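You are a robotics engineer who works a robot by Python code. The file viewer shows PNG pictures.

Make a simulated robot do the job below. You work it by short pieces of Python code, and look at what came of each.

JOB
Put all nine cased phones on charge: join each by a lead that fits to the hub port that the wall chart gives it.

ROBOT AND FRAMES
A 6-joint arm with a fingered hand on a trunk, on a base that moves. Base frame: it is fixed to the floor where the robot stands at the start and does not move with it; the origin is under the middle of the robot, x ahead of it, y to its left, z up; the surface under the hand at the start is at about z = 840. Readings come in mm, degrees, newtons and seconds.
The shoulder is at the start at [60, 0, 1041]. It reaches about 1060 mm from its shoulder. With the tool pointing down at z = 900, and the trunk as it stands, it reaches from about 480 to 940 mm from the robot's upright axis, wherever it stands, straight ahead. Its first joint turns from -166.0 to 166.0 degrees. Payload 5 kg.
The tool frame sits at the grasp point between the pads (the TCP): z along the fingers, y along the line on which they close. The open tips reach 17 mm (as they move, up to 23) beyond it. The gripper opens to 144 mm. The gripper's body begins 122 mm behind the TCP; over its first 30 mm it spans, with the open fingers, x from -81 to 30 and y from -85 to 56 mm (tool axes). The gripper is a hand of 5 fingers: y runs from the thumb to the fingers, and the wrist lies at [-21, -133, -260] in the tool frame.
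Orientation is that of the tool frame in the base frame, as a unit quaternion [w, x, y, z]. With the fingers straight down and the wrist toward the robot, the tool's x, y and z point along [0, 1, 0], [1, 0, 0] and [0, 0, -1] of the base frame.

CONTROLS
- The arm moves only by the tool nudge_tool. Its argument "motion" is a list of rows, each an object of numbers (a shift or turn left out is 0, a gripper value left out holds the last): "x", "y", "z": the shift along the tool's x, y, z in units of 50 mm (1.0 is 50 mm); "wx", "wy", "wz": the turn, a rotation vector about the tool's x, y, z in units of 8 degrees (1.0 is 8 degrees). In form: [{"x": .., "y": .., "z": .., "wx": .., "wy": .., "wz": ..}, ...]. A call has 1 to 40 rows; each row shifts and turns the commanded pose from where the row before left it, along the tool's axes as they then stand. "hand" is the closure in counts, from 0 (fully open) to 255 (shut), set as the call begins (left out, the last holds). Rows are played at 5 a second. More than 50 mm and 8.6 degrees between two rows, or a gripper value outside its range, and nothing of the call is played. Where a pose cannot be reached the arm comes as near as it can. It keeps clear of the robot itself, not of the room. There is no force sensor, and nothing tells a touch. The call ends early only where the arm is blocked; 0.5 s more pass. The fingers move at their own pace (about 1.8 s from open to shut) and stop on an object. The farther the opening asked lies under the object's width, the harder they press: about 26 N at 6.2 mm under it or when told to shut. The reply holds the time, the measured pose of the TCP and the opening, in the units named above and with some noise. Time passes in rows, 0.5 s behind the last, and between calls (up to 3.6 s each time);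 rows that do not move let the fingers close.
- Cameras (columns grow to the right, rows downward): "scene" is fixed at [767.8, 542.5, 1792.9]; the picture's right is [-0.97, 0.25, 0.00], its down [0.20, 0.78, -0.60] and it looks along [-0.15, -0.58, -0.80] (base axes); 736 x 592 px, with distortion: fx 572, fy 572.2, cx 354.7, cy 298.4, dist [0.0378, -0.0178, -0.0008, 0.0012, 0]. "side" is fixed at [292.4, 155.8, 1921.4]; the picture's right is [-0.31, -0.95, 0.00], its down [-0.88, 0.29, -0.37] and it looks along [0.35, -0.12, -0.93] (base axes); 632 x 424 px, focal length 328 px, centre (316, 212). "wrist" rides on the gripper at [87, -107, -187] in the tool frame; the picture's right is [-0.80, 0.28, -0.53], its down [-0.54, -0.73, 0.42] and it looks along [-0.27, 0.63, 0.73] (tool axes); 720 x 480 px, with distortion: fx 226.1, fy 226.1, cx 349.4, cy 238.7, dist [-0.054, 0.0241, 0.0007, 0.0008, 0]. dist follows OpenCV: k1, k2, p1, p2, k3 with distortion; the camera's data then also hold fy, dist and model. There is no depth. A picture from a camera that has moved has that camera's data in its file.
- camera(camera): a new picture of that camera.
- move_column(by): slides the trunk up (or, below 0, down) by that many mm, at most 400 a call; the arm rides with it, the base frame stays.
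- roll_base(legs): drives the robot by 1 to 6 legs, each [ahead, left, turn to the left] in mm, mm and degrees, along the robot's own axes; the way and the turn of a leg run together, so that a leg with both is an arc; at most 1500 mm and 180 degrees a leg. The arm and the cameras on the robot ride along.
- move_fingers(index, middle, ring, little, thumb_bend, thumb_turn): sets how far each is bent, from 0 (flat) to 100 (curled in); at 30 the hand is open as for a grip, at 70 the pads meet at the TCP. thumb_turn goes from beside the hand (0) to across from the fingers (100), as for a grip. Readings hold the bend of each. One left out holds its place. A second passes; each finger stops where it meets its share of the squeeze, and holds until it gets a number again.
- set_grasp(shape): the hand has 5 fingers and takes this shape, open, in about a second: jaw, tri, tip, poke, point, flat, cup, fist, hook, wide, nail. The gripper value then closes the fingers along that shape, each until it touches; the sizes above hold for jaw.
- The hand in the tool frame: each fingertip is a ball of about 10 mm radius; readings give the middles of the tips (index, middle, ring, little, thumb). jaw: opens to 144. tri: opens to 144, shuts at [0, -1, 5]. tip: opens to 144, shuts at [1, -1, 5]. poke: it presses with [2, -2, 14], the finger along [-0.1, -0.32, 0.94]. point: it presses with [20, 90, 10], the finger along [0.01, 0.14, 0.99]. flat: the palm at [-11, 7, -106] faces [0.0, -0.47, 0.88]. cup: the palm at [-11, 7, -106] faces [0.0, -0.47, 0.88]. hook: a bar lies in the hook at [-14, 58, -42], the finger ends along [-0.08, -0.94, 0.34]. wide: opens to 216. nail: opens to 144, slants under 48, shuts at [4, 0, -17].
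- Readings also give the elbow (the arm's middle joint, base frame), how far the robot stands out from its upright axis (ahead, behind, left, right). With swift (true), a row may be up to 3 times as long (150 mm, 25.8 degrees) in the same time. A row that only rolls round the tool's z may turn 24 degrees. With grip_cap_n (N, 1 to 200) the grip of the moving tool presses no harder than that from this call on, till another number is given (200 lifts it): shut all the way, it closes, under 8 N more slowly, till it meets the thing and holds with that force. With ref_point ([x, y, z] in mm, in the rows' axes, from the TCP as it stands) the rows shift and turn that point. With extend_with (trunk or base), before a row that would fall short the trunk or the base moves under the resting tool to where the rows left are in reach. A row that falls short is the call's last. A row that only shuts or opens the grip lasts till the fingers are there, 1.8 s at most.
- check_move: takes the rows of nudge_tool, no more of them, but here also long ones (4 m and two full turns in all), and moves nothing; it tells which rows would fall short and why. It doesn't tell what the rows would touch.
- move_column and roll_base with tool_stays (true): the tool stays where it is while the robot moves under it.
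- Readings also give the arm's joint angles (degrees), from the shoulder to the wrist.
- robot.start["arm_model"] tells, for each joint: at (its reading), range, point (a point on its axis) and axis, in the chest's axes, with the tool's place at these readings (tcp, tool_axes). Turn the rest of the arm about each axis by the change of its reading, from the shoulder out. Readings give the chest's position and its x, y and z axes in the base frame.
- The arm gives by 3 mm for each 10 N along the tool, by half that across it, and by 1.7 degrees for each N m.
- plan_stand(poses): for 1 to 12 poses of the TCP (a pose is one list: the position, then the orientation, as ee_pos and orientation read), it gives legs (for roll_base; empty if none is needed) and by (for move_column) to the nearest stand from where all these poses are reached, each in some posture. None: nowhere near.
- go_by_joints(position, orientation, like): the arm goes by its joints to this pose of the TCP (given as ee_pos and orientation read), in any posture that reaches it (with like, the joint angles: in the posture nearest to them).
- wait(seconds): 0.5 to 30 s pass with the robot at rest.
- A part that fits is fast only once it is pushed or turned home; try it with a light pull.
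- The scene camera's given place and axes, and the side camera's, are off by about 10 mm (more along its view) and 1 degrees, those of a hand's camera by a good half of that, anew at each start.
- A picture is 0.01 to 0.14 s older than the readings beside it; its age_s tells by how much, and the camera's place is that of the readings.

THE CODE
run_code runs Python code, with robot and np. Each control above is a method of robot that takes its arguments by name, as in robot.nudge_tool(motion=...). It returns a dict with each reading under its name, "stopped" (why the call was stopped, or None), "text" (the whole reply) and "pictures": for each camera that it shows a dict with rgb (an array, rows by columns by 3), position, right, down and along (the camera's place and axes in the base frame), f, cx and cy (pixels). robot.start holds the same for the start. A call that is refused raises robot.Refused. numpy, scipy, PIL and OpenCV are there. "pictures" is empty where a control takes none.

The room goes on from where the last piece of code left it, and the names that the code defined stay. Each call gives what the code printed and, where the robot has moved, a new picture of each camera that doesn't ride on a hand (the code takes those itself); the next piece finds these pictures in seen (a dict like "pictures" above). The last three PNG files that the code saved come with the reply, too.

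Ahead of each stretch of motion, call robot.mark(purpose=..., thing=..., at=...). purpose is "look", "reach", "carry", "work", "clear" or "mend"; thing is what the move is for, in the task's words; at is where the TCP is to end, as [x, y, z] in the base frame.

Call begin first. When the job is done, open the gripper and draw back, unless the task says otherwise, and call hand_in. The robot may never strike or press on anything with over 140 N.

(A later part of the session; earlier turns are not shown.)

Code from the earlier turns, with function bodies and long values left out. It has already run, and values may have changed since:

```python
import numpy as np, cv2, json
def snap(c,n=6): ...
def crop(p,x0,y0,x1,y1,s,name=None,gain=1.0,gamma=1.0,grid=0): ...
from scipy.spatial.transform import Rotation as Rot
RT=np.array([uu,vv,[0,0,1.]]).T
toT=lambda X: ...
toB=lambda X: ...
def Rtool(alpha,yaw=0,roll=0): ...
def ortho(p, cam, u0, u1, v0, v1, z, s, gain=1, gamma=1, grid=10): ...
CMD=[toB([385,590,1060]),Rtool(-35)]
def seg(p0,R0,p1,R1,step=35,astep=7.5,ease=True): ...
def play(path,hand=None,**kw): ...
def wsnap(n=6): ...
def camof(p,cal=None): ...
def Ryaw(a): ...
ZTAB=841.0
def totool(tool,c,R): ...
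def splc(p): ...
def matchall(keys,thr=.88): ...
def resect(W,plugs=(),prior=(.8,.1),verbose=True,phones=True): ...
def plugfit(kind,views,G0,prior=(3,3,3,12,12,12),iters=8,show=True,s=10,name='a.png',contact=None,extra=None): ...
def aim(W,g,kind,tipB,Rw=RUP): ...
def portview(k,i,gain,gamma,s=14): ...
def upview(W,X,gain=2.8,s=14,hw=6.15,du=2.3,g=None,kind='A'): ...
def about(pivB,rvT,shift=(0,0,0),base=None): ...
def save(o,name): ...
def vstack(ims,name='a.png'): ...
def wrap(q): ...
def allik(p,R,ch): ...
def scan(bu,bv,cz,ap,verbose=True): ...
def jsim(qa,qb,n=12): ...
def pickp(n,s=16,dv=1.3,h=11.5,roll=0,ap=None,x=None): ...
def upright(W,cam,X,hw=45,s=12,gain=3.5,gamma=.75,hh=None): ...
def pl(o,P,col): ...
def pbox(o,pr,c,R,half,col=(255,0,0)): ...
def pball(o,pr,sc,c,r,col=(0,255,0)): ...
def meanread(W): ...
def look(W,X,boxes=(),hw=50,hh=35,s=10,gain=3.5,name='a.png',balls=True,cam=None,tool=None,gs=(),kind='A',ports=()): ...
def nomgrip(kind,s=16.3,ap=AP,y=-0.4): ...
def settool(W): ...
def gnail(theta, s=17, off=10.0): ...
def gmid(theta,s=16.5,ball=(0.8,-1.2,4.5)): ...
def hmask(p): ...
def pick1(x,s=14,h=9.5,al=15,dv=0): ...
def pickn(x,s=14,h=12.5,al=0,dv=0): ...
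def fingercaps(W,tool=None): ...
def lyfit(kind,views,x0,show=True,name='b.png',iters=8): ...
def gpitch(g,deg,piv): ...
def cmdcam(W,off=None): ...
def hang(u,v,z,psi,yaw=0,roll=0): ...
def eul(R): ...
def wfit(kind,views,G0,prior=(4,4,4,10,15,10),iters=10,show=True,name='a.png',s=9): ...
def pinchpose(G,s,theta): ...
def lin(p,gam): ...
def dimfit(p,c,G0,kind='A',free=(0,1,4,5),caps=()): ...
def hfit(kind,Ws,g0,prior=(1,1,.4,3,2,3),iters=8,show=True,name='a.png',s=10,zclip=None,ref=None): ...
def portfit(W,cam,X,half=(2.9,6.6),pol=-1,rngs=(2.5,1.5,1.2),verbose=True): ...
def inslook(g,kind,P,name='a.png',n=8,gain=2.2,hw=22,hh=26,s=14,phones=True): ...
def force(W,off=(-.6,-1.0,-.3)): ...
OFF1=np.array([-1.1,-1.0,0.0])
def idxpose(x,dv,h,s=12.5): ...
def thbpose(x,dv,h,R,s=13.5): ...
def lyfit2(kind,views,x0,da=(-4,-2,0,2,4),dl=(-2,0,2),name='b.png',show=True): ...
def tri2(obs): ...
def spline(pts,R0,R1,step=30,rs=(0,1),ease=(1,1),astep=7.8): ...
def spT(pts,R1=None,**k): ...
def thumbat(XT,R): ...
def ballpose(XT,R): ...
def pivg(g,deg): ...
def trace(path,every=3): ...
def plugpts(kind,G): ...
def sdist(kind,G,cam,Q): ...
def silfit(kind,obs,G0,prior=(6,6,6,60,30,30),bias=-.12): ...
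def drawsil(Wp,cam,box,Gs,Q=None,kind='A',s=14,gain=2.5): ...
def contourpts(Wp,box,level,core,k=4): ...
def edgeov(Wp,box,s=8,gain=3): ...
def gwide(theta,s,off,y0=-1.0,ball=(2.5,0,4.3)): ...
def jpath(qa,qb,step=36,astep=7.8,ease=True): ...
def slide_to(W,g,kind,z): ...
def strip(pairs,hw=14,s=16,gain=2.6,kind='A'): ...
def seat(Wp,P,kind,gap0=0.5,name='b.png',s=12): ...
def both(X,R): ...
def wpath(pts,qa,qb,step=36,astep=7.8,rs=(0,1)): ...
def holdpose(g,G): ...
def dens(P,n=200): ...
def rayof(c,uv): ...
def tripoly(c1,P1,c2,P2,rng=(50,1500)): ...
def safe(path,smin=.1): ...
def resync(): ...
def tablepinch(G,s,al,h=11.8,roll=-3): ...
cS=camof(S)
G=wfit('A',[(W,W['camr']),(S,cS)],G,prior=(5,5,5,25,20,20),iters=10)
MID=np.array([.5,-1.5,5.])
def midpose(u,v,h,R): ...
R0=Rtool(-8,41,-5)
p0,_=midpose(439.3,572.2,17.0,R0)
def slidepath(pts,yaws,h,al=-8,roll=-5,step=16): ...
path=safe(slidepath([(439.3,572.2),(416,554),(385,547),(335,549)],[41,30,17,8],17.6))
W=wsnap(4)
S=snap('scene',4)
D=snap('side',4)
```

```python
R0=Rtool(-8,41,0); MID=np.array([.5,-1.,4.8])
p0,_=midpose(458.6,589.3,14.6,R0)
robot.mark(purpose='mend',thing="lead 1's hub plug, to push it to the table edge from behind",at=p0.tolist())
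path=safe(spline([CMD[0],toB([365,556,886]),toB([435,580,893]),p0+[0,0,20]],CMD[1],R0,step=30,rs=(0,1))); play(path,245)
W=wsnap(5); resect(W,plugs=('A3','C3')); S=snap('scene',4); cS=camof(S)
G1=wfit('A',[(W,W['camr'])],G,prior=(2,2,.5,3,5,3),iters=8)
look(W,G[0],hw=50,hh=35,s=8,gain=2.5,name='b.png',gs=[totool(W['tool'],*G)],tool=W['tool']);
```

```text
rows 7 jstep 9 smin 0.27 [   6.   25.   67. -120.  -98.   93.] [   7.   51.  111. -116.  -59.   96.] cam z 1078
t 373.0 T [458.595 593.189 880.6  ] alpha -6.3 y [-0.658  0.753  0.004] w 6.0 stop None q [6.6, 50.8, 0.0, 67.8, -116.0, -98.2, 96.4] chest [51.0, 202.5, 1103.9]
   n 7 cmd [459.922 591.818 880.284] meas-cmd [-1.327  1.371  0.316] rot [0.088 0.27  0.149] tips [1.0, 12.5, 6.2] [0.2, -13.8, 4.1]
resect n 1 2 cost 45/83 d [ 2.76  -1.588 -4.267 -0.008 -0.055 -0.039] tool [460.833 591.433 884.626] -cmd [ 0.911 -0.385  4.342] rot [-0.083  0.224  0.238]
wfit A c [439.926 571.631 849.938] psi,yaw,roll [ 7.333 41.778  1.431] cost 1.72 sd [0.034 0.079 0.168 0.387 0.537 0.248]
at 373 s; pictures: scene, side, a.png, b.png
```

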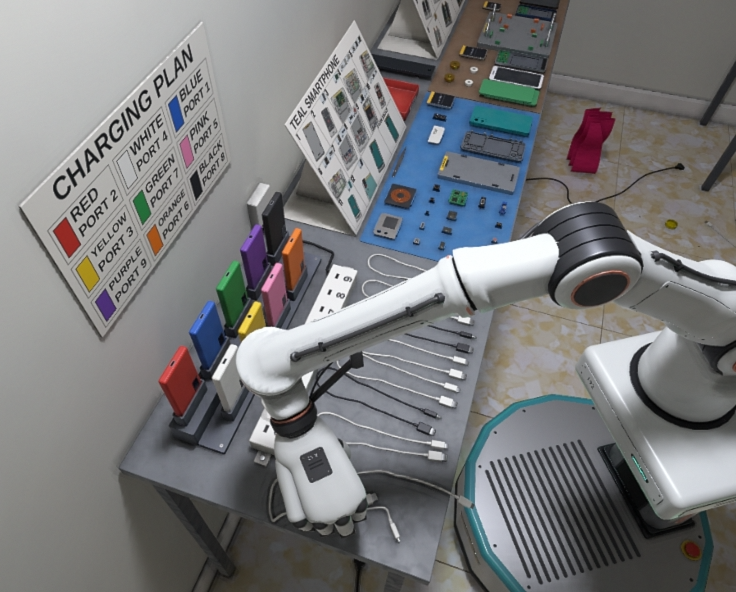

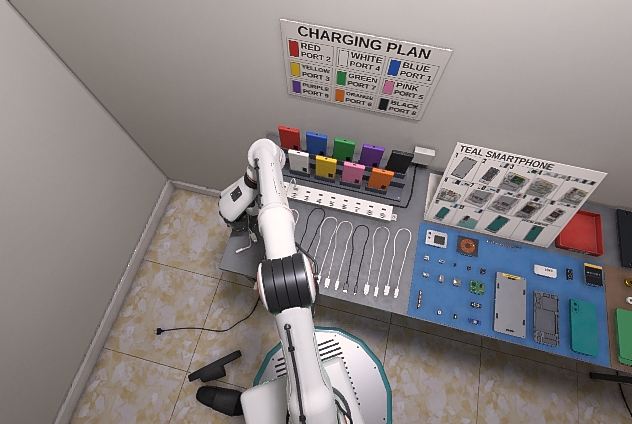

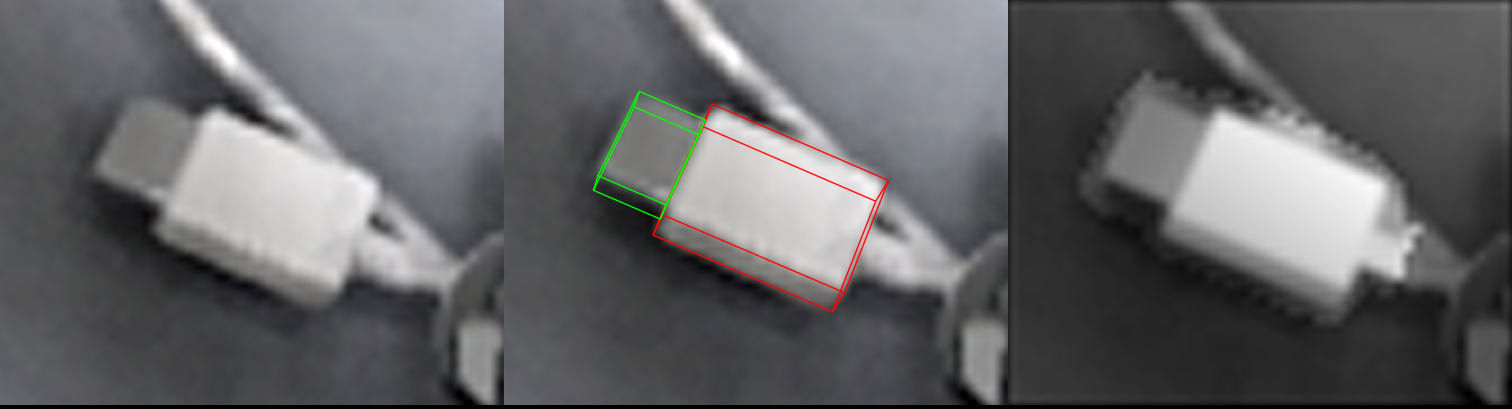

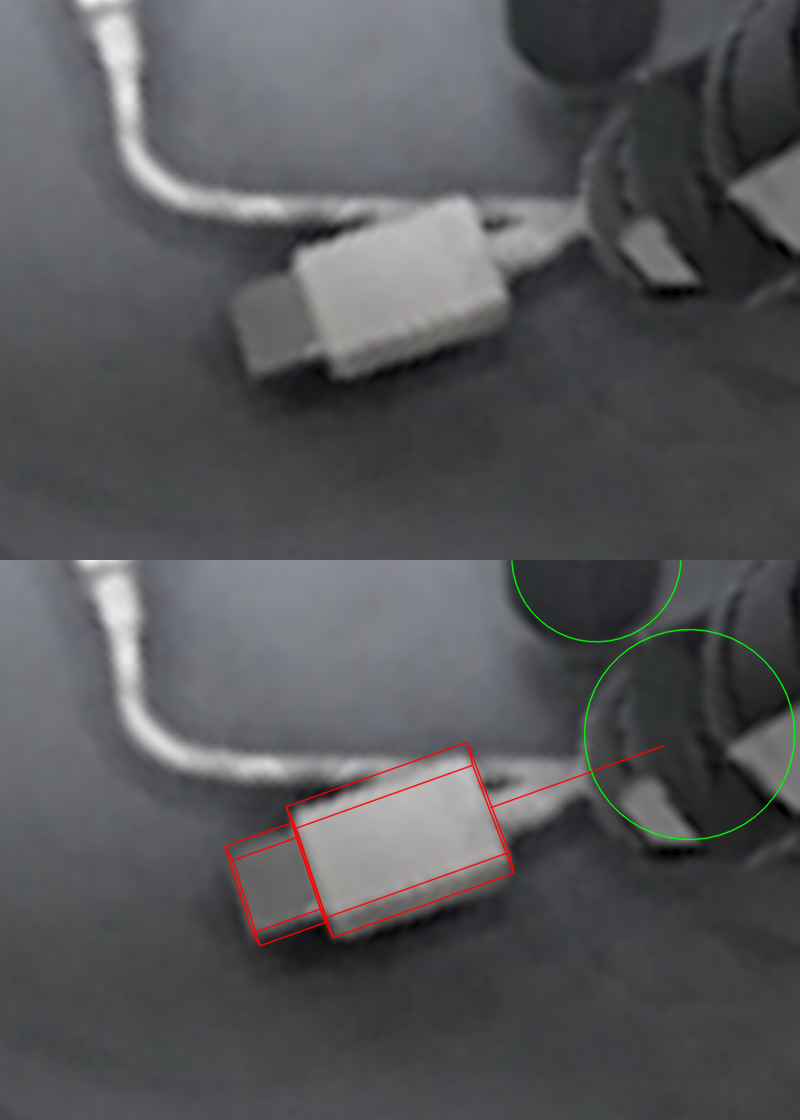

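```python
robot.mark(purpose='carry',thing="lead 1's hub plug, pushed to the table edge for a proper pinch",at=toB([356,548,859]).tolist())
p0,_=midpose(458.2,589,14.1,R0)
path=seg(CMD[0],CMD[1],p0,R0,14)
sp=slidepath([(458.2,589),(436,569),(410,551),(382,545),(356,547)],[41,40,28,14,6],14.1,roll=0,step=14)
sp=[(p+[0,0,min(0,-(400-toT(p)[0])*.01)],R) for p,R in sp]
play(safe(path+sp))
W=wsnap(4); settool(W); S=snap('scene',4); D=snap('side',4)
crop(W,150,100,450,400,3.5,'c.png',gain=2.2,gamma=.8,grid=20)
save(np.hstack([ortho(S,camof(S),240,700,480,680,843,2.5,gain=1.3,grid=20),ortho(D,camof(D),240,700,480,680,843,2.5,gain=1.3,grid=20)]),'b.png')
```

```text
rows 12 jstep 7 smin 0.27 [   7.   26.   68. -118.  -97.   86.] [  10.   52.  114. -111.  -57.   95.] cam z 1057
t 375.7 T [358.678 549.181 861.   ] alpha -7.9 y [-0.104  0.995 -0.002] w 6.0 stop None q [9.4, 26.3, 0.0, 113.4, -111.7, -57.6, 86.4] chest [49.1, 202.3, 1104.4]
   n 12 cmd [358.152 549.116 859.365] meas-cmd [0.526 0.064 1.635] rot [-0.138 -0.028 -0.004] tips [1.0, 12.5, 6.2] [0.2, -13.8, 4.1]
at 376 s; pictures: scene, side, c.png, b.png
```

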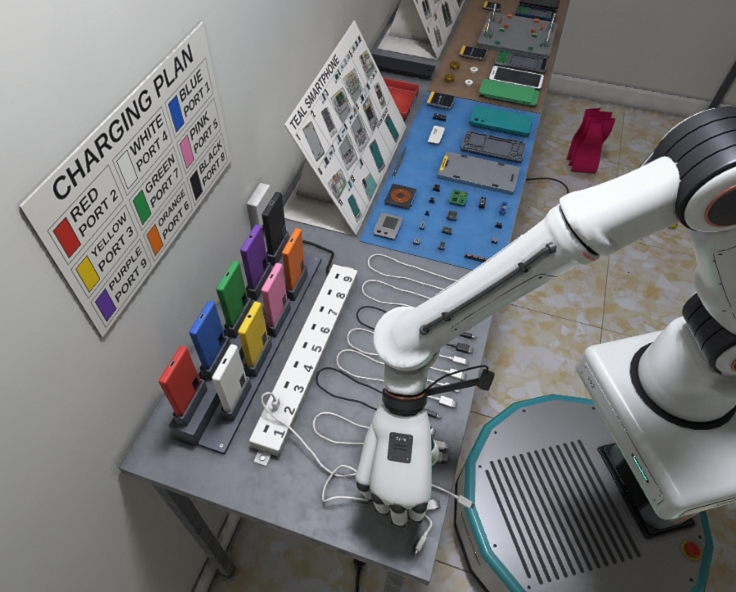

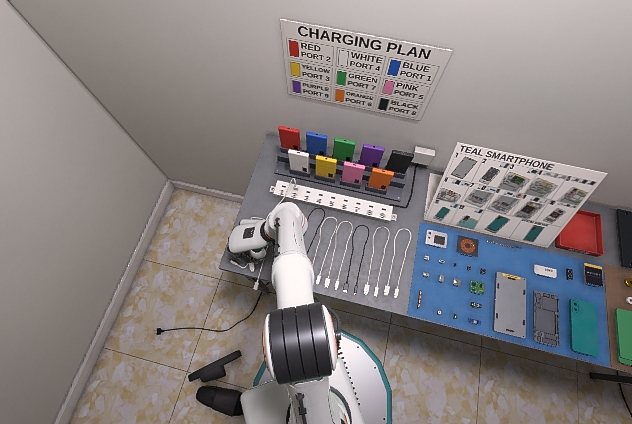

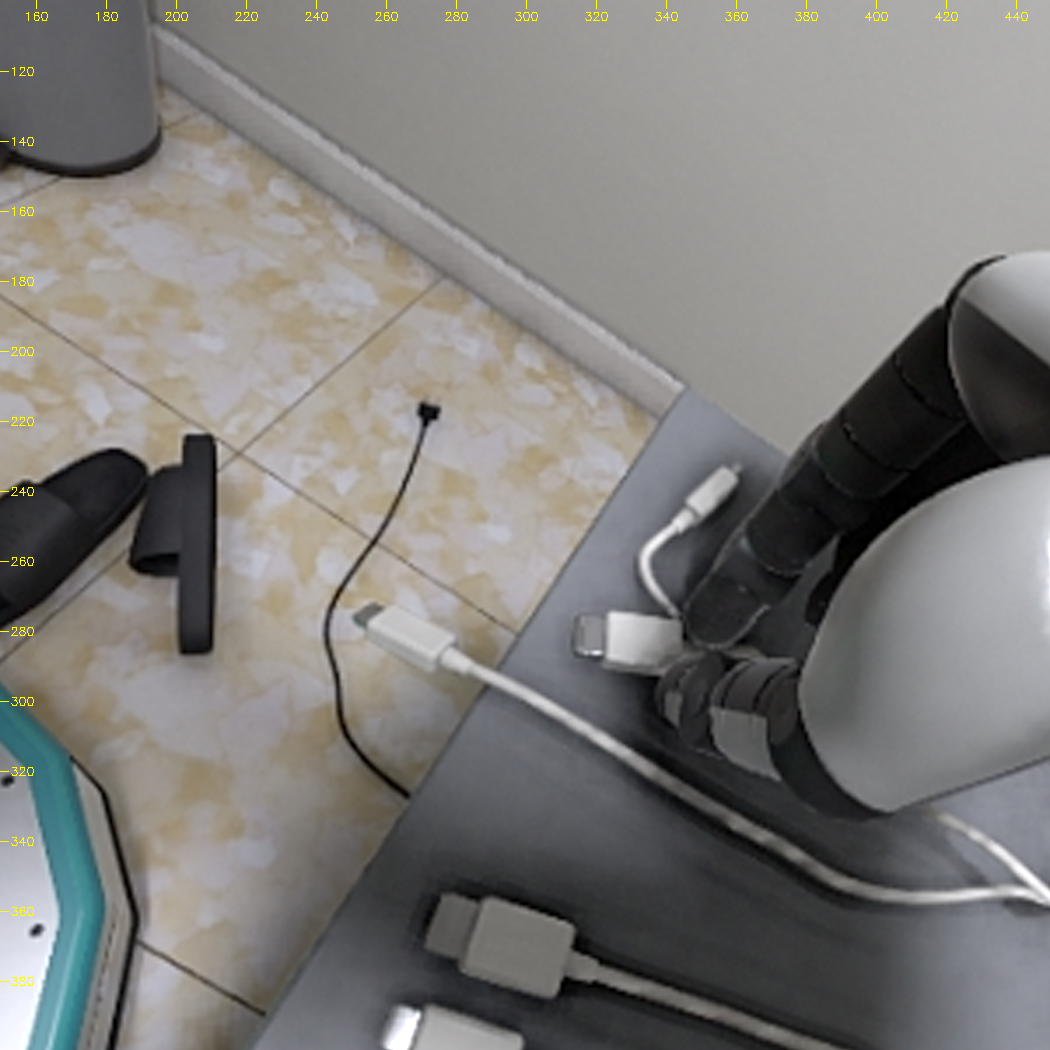

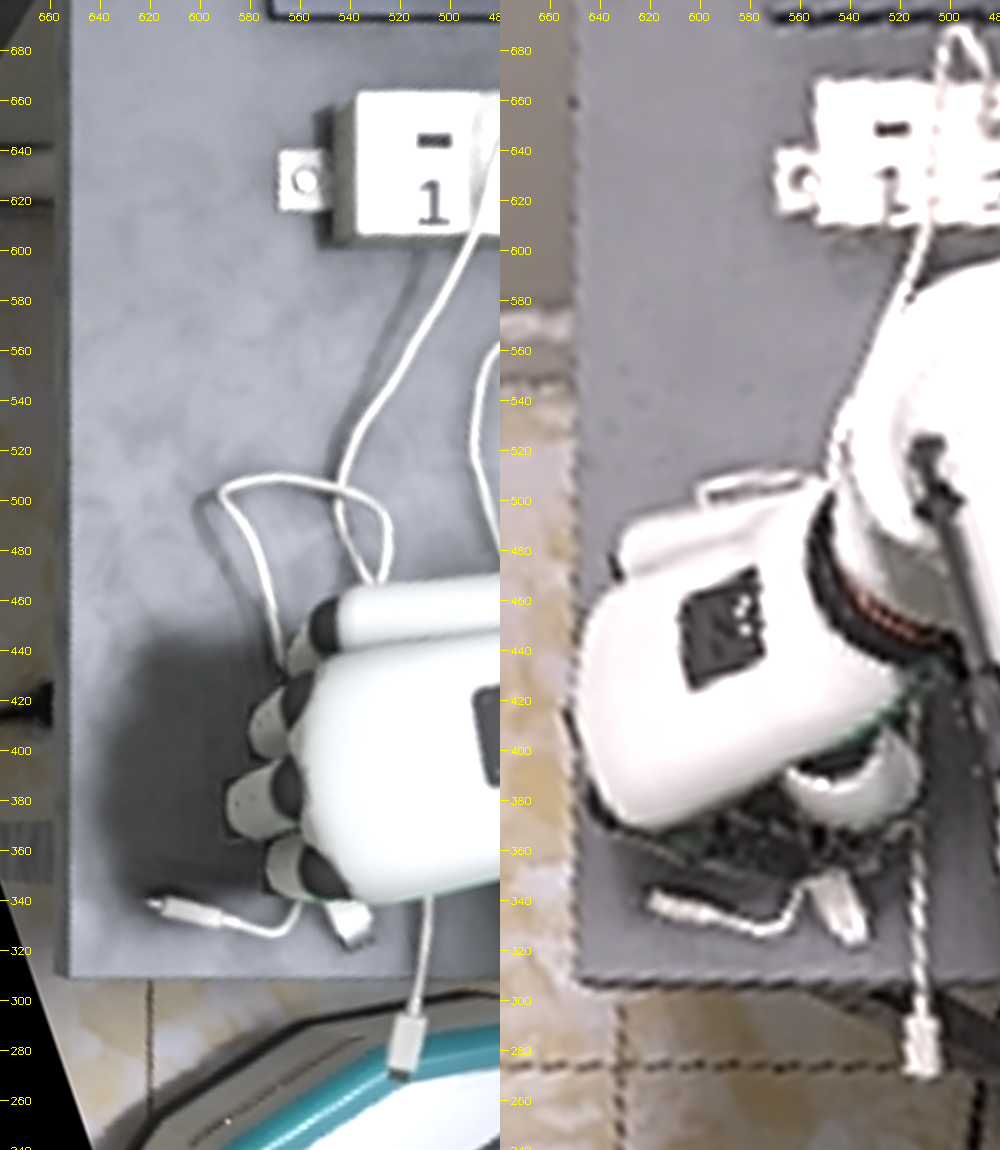

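```python
W=wsnap(6); settool(W); S=snap('scene',8); cS=camof(S); cD=camof(D); print(toT(W['tool'][0]-CMD[0]))
G=wfit('A',[(W,W['camr'])],hang(338,543,847,5,30,20),prior=(5,5,1,10,20,30),iters=12)
GC=wfit('C',[(W,W['camr']),(S,cS)],hang(337,604,845,0,-100,0),prior=(5,5,5,25,20,40),iters=12,name='b.png')
a=crop(W,300,225,390,315,8,gain=2.2,gamma=.8,grid=10); b=crop(S,390,480,480,570,8,gain=1.5,gamma=.8,grid=10); save(np.hstack([a,b]),'c.png')
```

```text
[-0.62  -0.811  1.48 ]
wfit A c [339.594 543.4   847.546] psi,yaw,roll [ 0.417 26.848 -0.426] cost 1.97 sd [0.042 0.02  0.097 0.357 0.305 0.134]
wfit C c [336.685 604.047 843.463] psi,yaw,roll [ -3.739 -98.641  -1.38 ] cost 3.93 sd [0.06  0.026 0.092 0.274 0.284 0.12 ]
at 376 s; pictures: a.png, b.png, c.png
```

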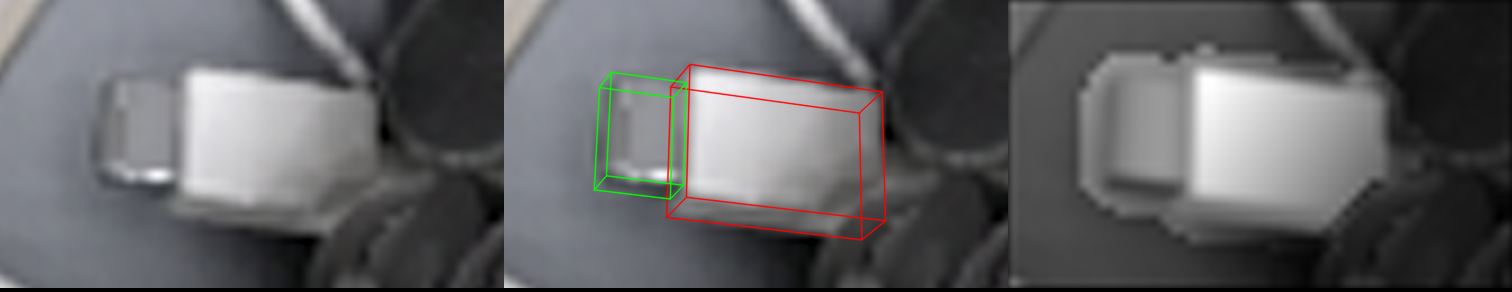

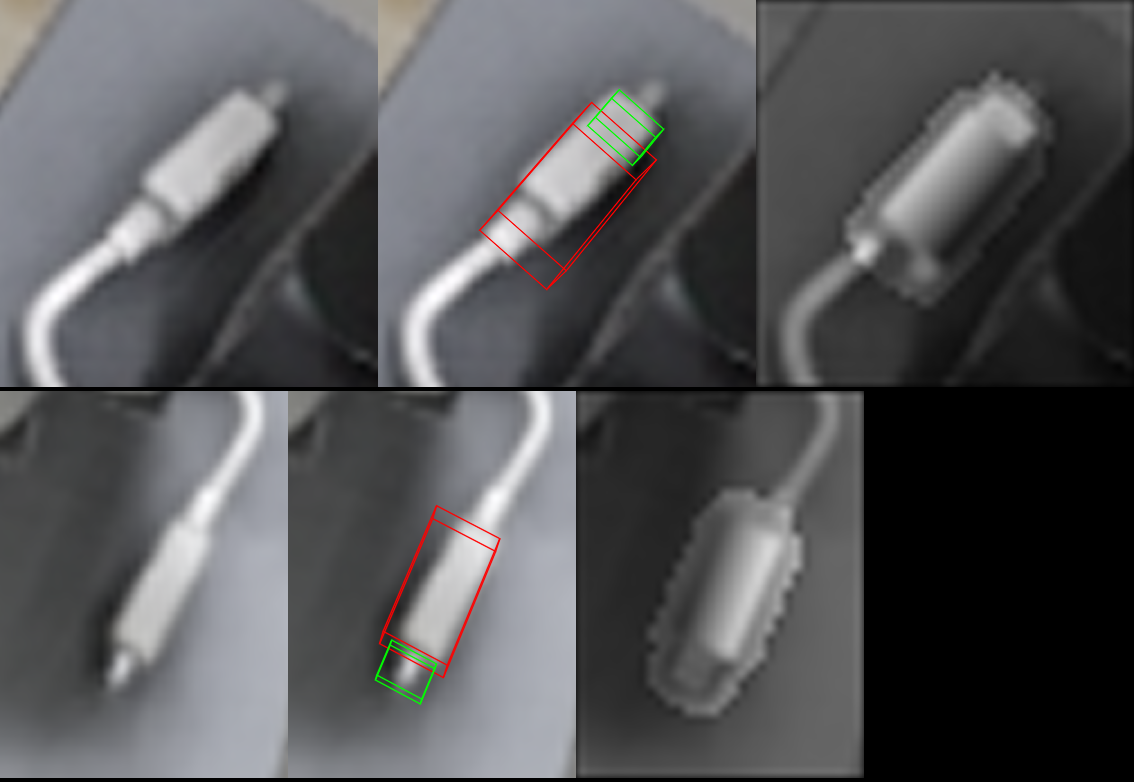

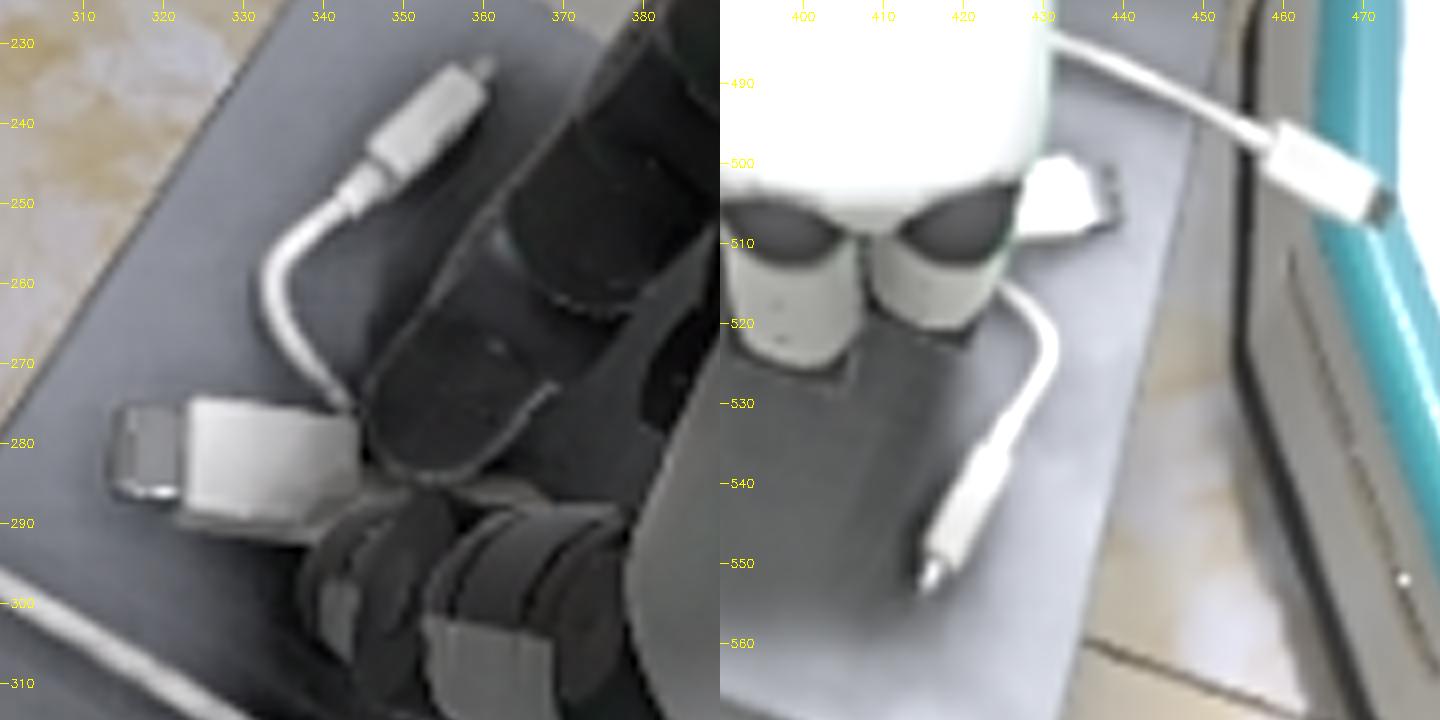

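```python
path=[midpose(u,v,h,Rtool(-8,y,3)) for u,v,h,y in [(346,549,14.9,5),(333,551,15,4),(320,553,15,3),(309,555,14.6,2),(301,556,12.6,2)]]
play(safe(path))
W=wsnap(6); settool(W); S=snap('scene',6); cS=camof(S); D=snap('side',4); cD=camof(D); print(toT(W['tool'][0]-CMD[0]))
a=crop(W,280,225,400,345,6,gain=2.2,gamma=.8,grid=10); b=crop(S,400,470,520,590,6,gain=1.5,gamma=.8,grid=10); save(np.hstack([a,b]),'c.png')
save(np.hstack([ortho(S,camof(S),240,700,480,680,843,2.5,gain=1.3,grid=20),ortho(D,camof(D),240,700,480,680,843,2.5,gain=1.3,grid=20)]),'b.png')
```

```text
rows 5 jstep 5 smin 0.33 [   7.   21.  116. -106.  -58.   78.] [  10.   26.  125. -102.  -52.   81.] cam z 1050
t 377.7 T [301.758 556.912 860.   ] alpha -8.0 y [-0.038  0.998  0.056] w 6.0 stop None q [7.4, 20.3, 0.0, 125.2, -101.6, -52.2, 77.4] chest [49.0, 202.4, 1104.4]
   n 5 cmd [303.236 557.794 858.33 ] meas-cmd [-1.479 -0.882  1.67 ] rot [ 0.196 -0.097  0.192] tips [1.0, 12.5, 6.2] [0.2, -13.8, 4.1]
[-0.894 -1.256  0.464]
at 378 s; pictures: scene, side, c.png, b.png
```

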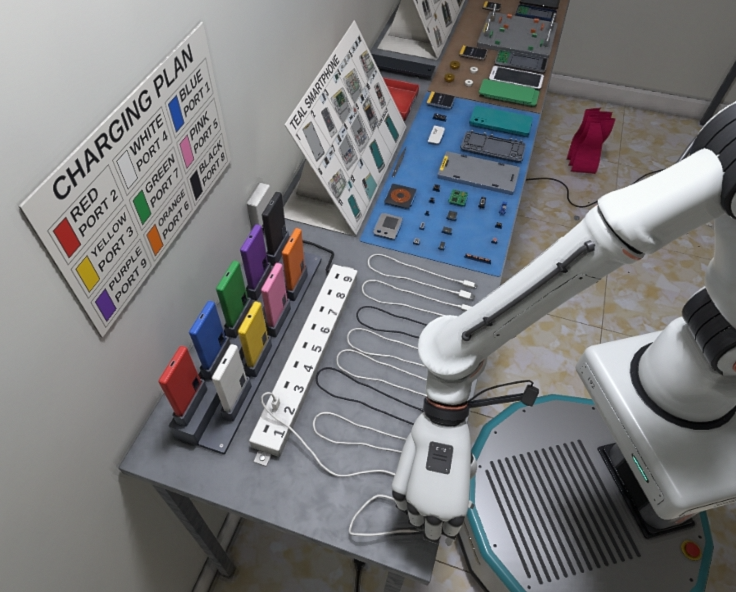

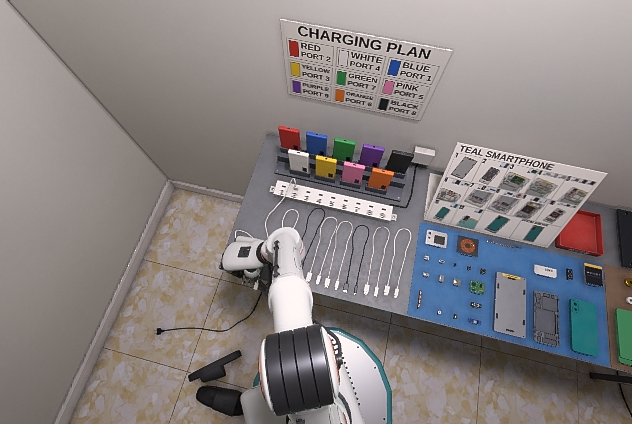

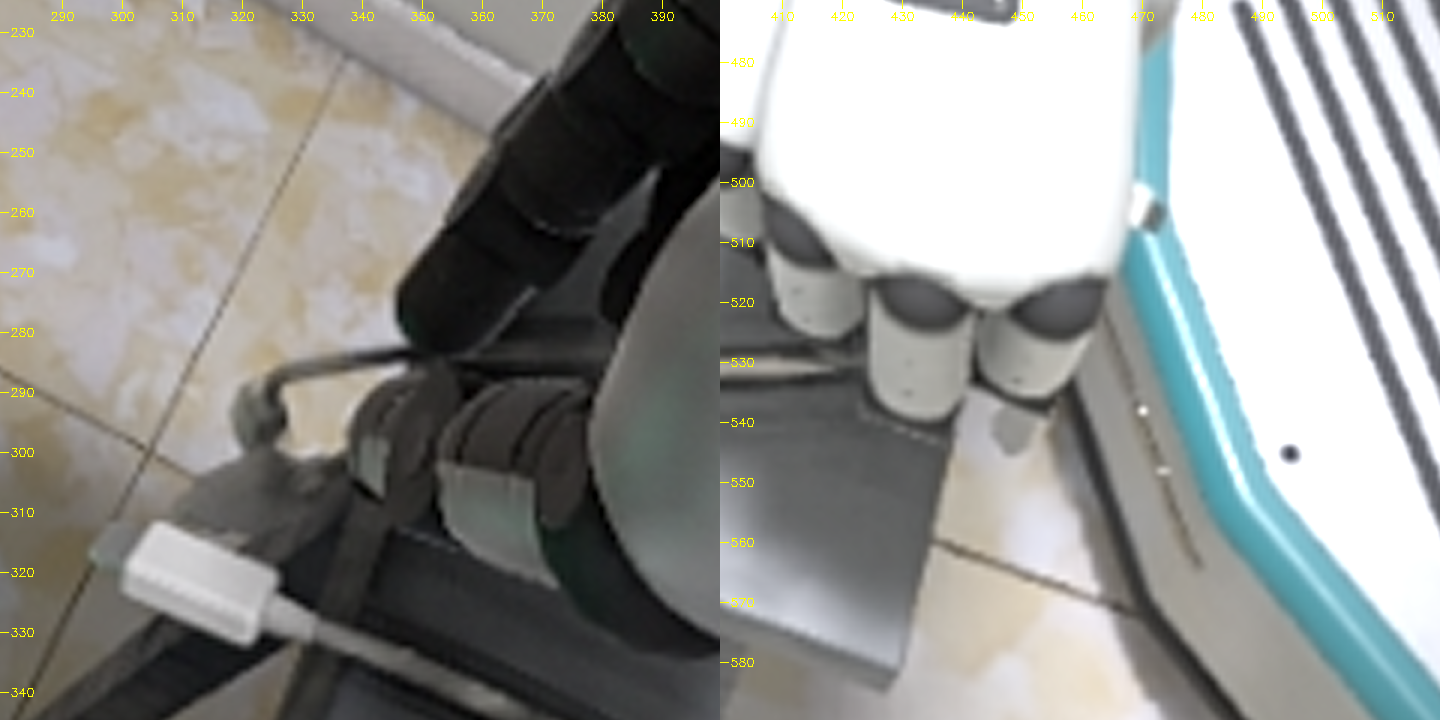

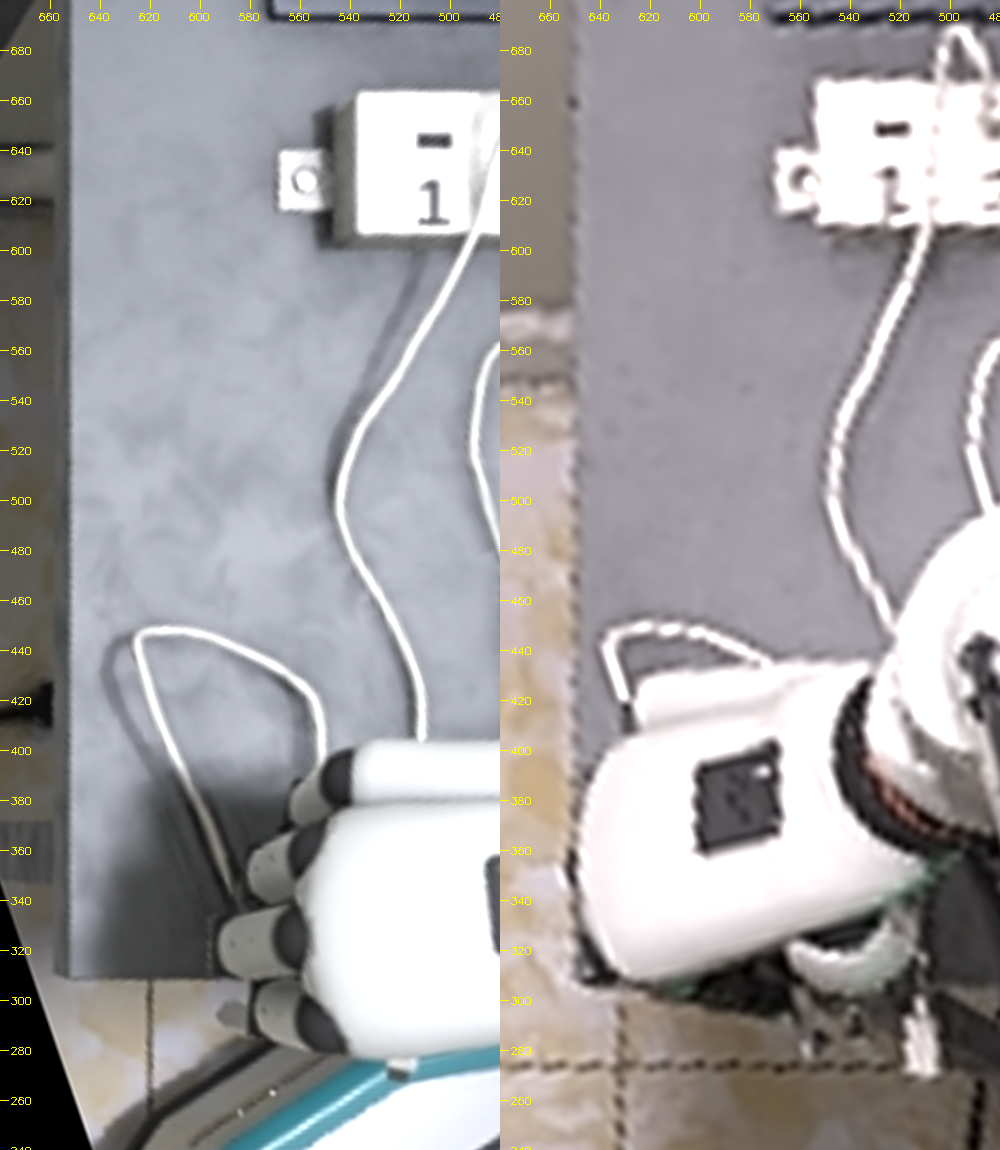

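```python
W=wsnap(12); settool(W); D=snap('side',12)
a=crop(W,295,270,365,340,12,gain=3.2,gamma=.9,grid=10); b=crop(D,232,262,272,302,21,gain=1.8,gamma=.8,grid=10); save(np.hstack([a,b]),'c.png')
print(tri2([(W['camr'],(323,294)),(cS,(448.5,541))]))
```

```text
(array([289.801, 569.334, 784.846]), [array([-0.1, -0.1]), array([-0.1, -0.1])])
at 378 s; pictures: c.png
```

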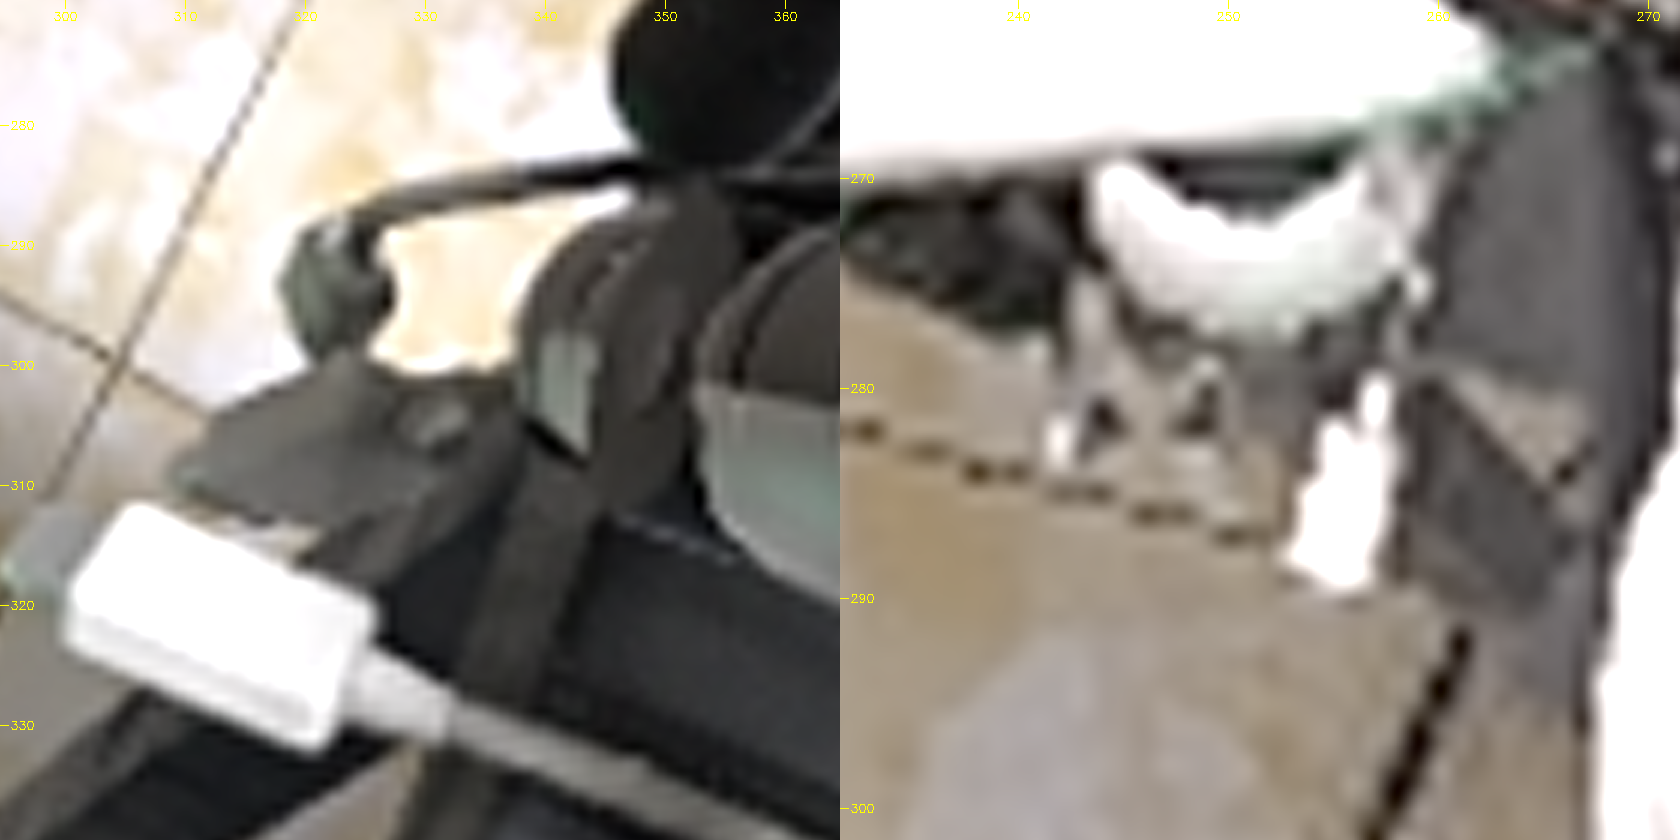

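```python
cD=camof(D)
for gs in [(286,548,826,50,20,0),(286,548,826,50,20,35),(286,548,826,50,20,-35)]:
    G0=hang(*gs); uv=W['camr'].proj(G0[0]); d=rayof(W['camr'],(324,306)); k=(G0[0][2]-W['camr'].pos[2])/d[2]; G0=(W['camr'].pos+d*k,G0[1])
    Gx=wfit('A',[(W,W['camr'])],G0,prior=(5,5,5,25,20,30),iters=14,name='abc'[[0,35,-35].index(gs[5])]+'.png',s=12)
```

```text
wfit A c [291.329 536.595 823.078] psi,yaw,roll [ 54.761   1.934 -17.553] cost 3.20 sd [0.065 0.026 0.104 0.563 0.255 0.183]
wfit A c [291.657 542.437 812.852] psi,yaw,roll [46.239 23.736 44.912] cost 3.82 sd [0.123 0.047 0.222 0.457 0.411 0.175]
wfit A c [289.41  534.879 826.878] psi,yaw,roll [ 46.356  11.677 -36.724] cost 3.05 sd [0.075 0.11  0.084 0.237 0.245 0.368]
at 378 s; pictures: a.png, b.png, c.png
```

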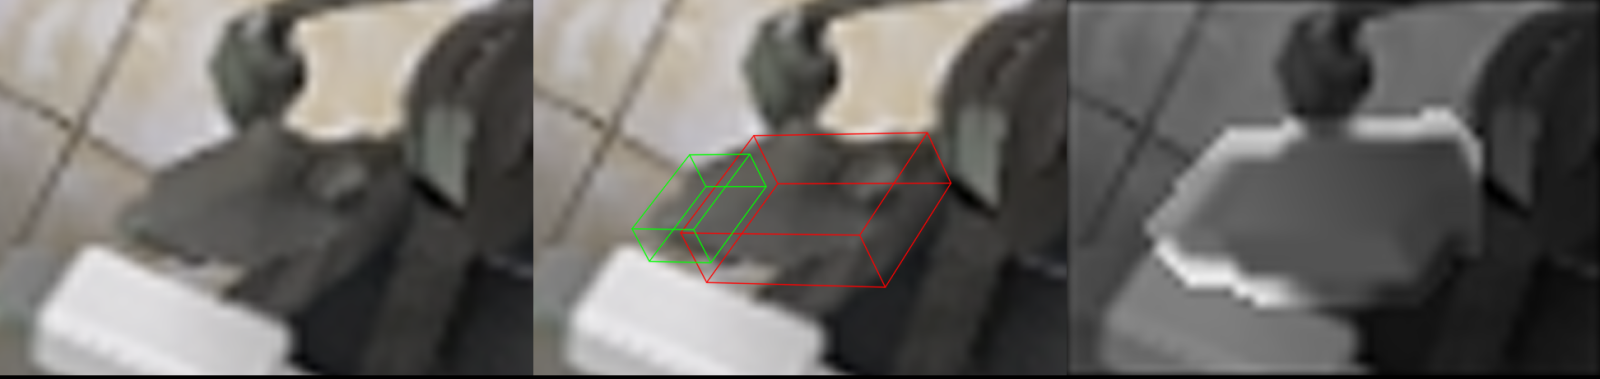

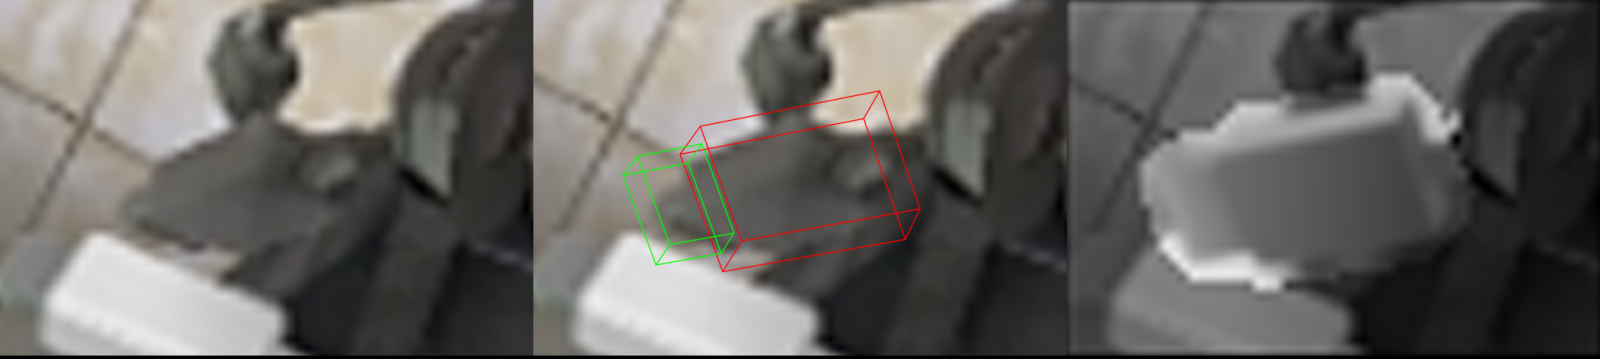

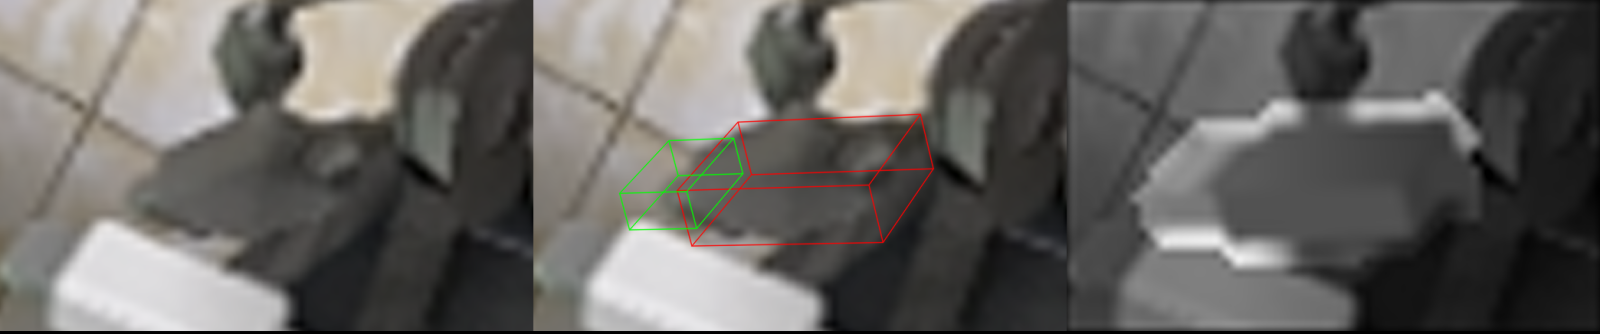

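```python
robot.mark(purpose='reach',thing="lead 1's hub plug, hanging over the table edge",at=toB([292,545,835]).tolist())
path=safe(spT([(304,557,872),(316,560,888)],Rtool(-17,5,0),step=16)); play(path,210)
W=wsnap(8); settool(W); S=snap('scene',8); cS=camof(S); D=snap('side',8); cD=camof(D); print(toT(W['tool'][0]-CMD[0]))
uv=W['camr'].proj(toB([290,548,822])).ravel().astype(int)
a=crop(W,uv[0]-35,uv[1]-35,uv[0]+35,uv[1]+35,10,gain=2.2,gamma=.8,grid=10); b=crop(S,420,480,490,550,10,gain=1.3,gamma=.8,grid=10); save(np.hstack([a,b]),'c.png')
b=crop(D,232,262,272,302,18,gain=1.3,gamma=.8,grid=10); save(b,'b.png')
```

```text
rows 3 jstep 10 smin 0.35 [   7.   21.  113. -111.  -66.   84.] [   8.   25.  122. -105.  -55.   99.] cam z 1064
t 379.5 T [315.162 559.387 888.4  ] alpha -17.3 y [-0.085  0.996  0.001] w 23.4 stop None q [7.9, 24.7, 0.0, 113.3, -110.8, -66.0, 98.7] chest [49.2, 202.3, 1104.4]
   n 3 cmd [316. 560. 888.] meas-cmd [-0.838 -0.613  0.4  ] rot [ 0.039  0.334 -0.11 ] tips [1.4, 22.0, 6.6] [0.0, -24.1, 4.5]
[-1.954  0.632  1.085]
at 379 s; pictures: scene, side, c.png, b.png
```

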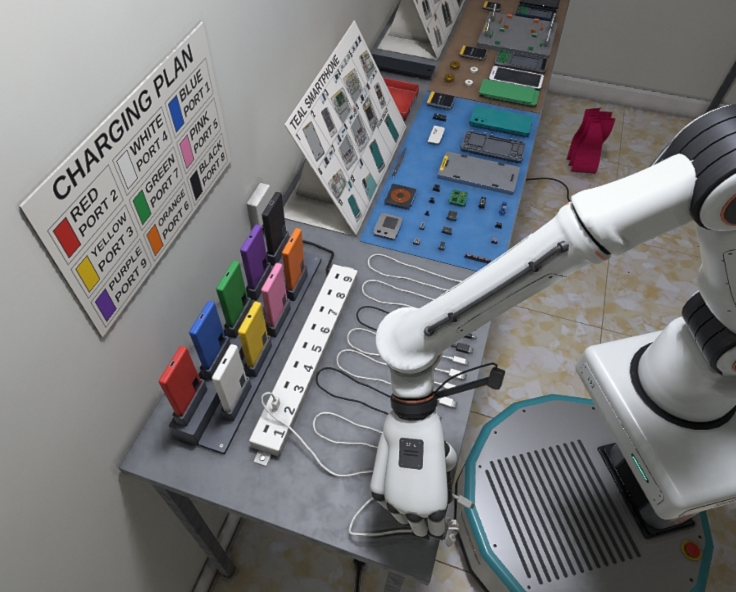

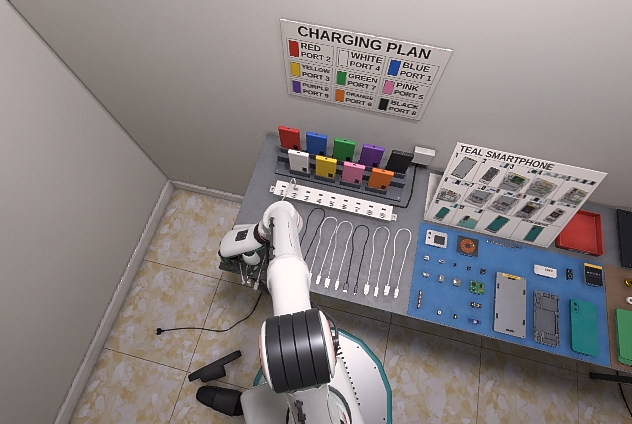

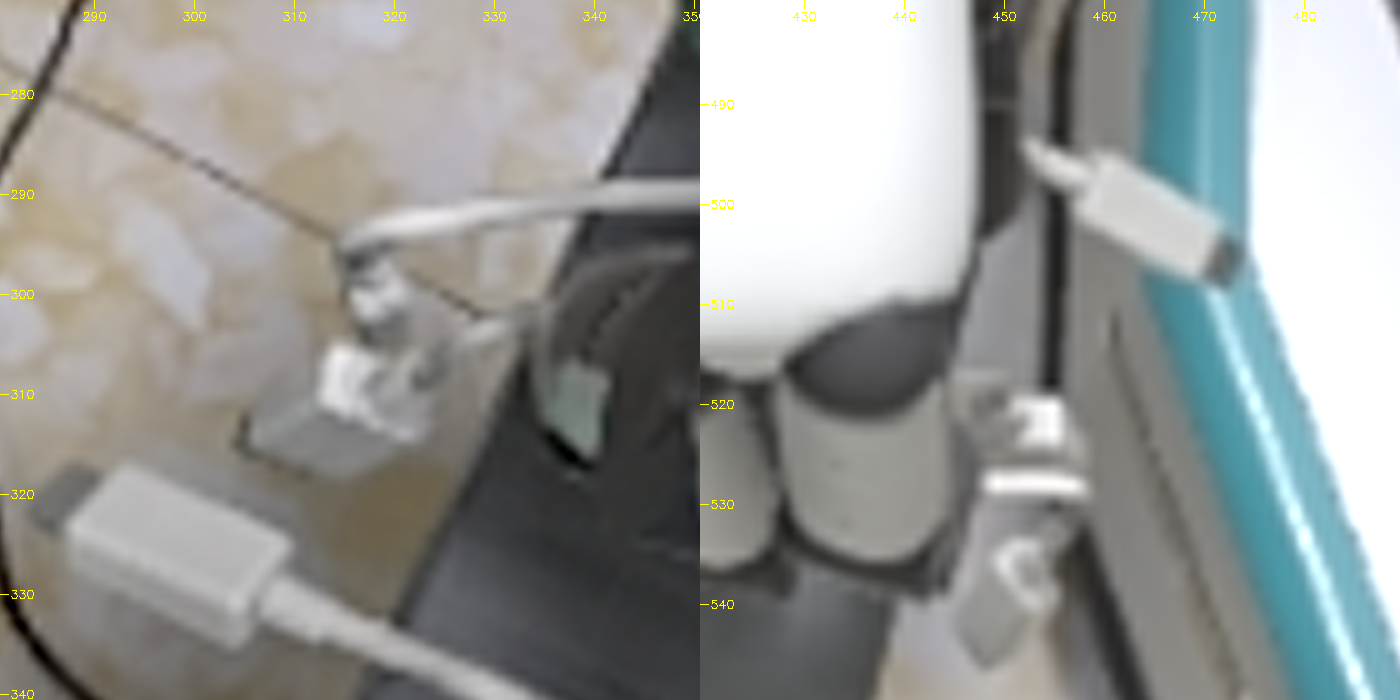

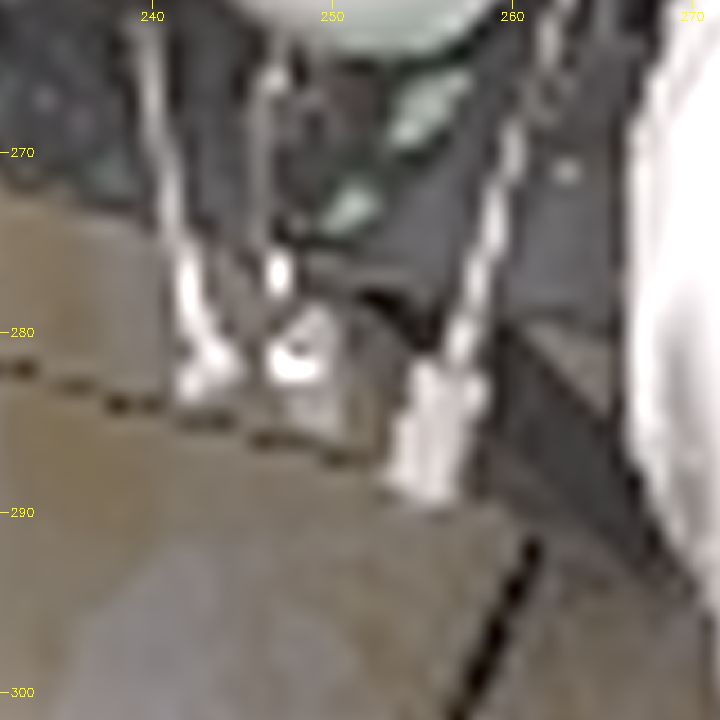

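```python
print(tri2([(W['camr'],(318.5,310.5)),(cS,(452,522.5))]), tri2([(W['camr'],(318.5,310.5)),(cD,(248.3,280.6))]))
X=toB(tri2([(W['camr'],(318.5,310.5)),(cD,(248.3,280.6))])[0])
best=None
for ang in (60,90,120):
    Rg=Ryaw(ang)@hang(0,0,0,85)[1]; Rg=RT@Rot.from_euler('z',ang,degrees=True).as_matrix()@RT.T@hang(0,0,0,85)[1]
    Gx=wfit('A',[(W,W['camr']),(S,cS)],(X-Rg[:,0]*12,Rg),prior=(5,5,5,25,20,20),iters=14,name='abc'[(60,90,120).index(ang)]+'.png',s=12); print(toT(Gx[1].T).round(2)); globals()['Gx%d'%ang]=Gx
```

```text
(array([293.402, 547.543, 813.501]), [array([-0.5, -0.3]), array([-0.4, -0.2])]) (array([293.864, 545.079, 819.431]), [array([-0.2,  0.1]), array([-0. , -0.1])])
wfit A c [294.475 544.588 809.7  ] psi,yaw,roll [ 83.523 125.096 -75.612] cost 3.91 sd [0.096 0.049 0.048 0.491 0.251 0.213]
[[-0.06  0.09  0.99]
 [-0.76  0.64 -0.11]
 [-0.65 -0.76  0.03]]
wfit A c [293.137 545.152 807.4  ] psi,yaw,roll [ 89.472 171.185 -75.232] cost 3.89 sd [0.185 0.059 0.054 0.557 0.271 0.263]
[[-0.01  0.    1.  ]
 [-0.99 -0.1  -0.01]
 [ 0.1  -0.99  0.  ]]
wfit A c [293.939 543.233 807.875] psi,yaw,roll [  79.302 -136.143  -92.952] cost 3.47 sd [0.187 0.076 0.057 0.559 0.204 0.36 ]
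[[-0.13 -0.13  0.98]
 [-0.74 -0.64 -0.19]
 [ 0.66 -0.76 -0.01]]
at 379 s; pictures: a.png, b.png, c.png
```

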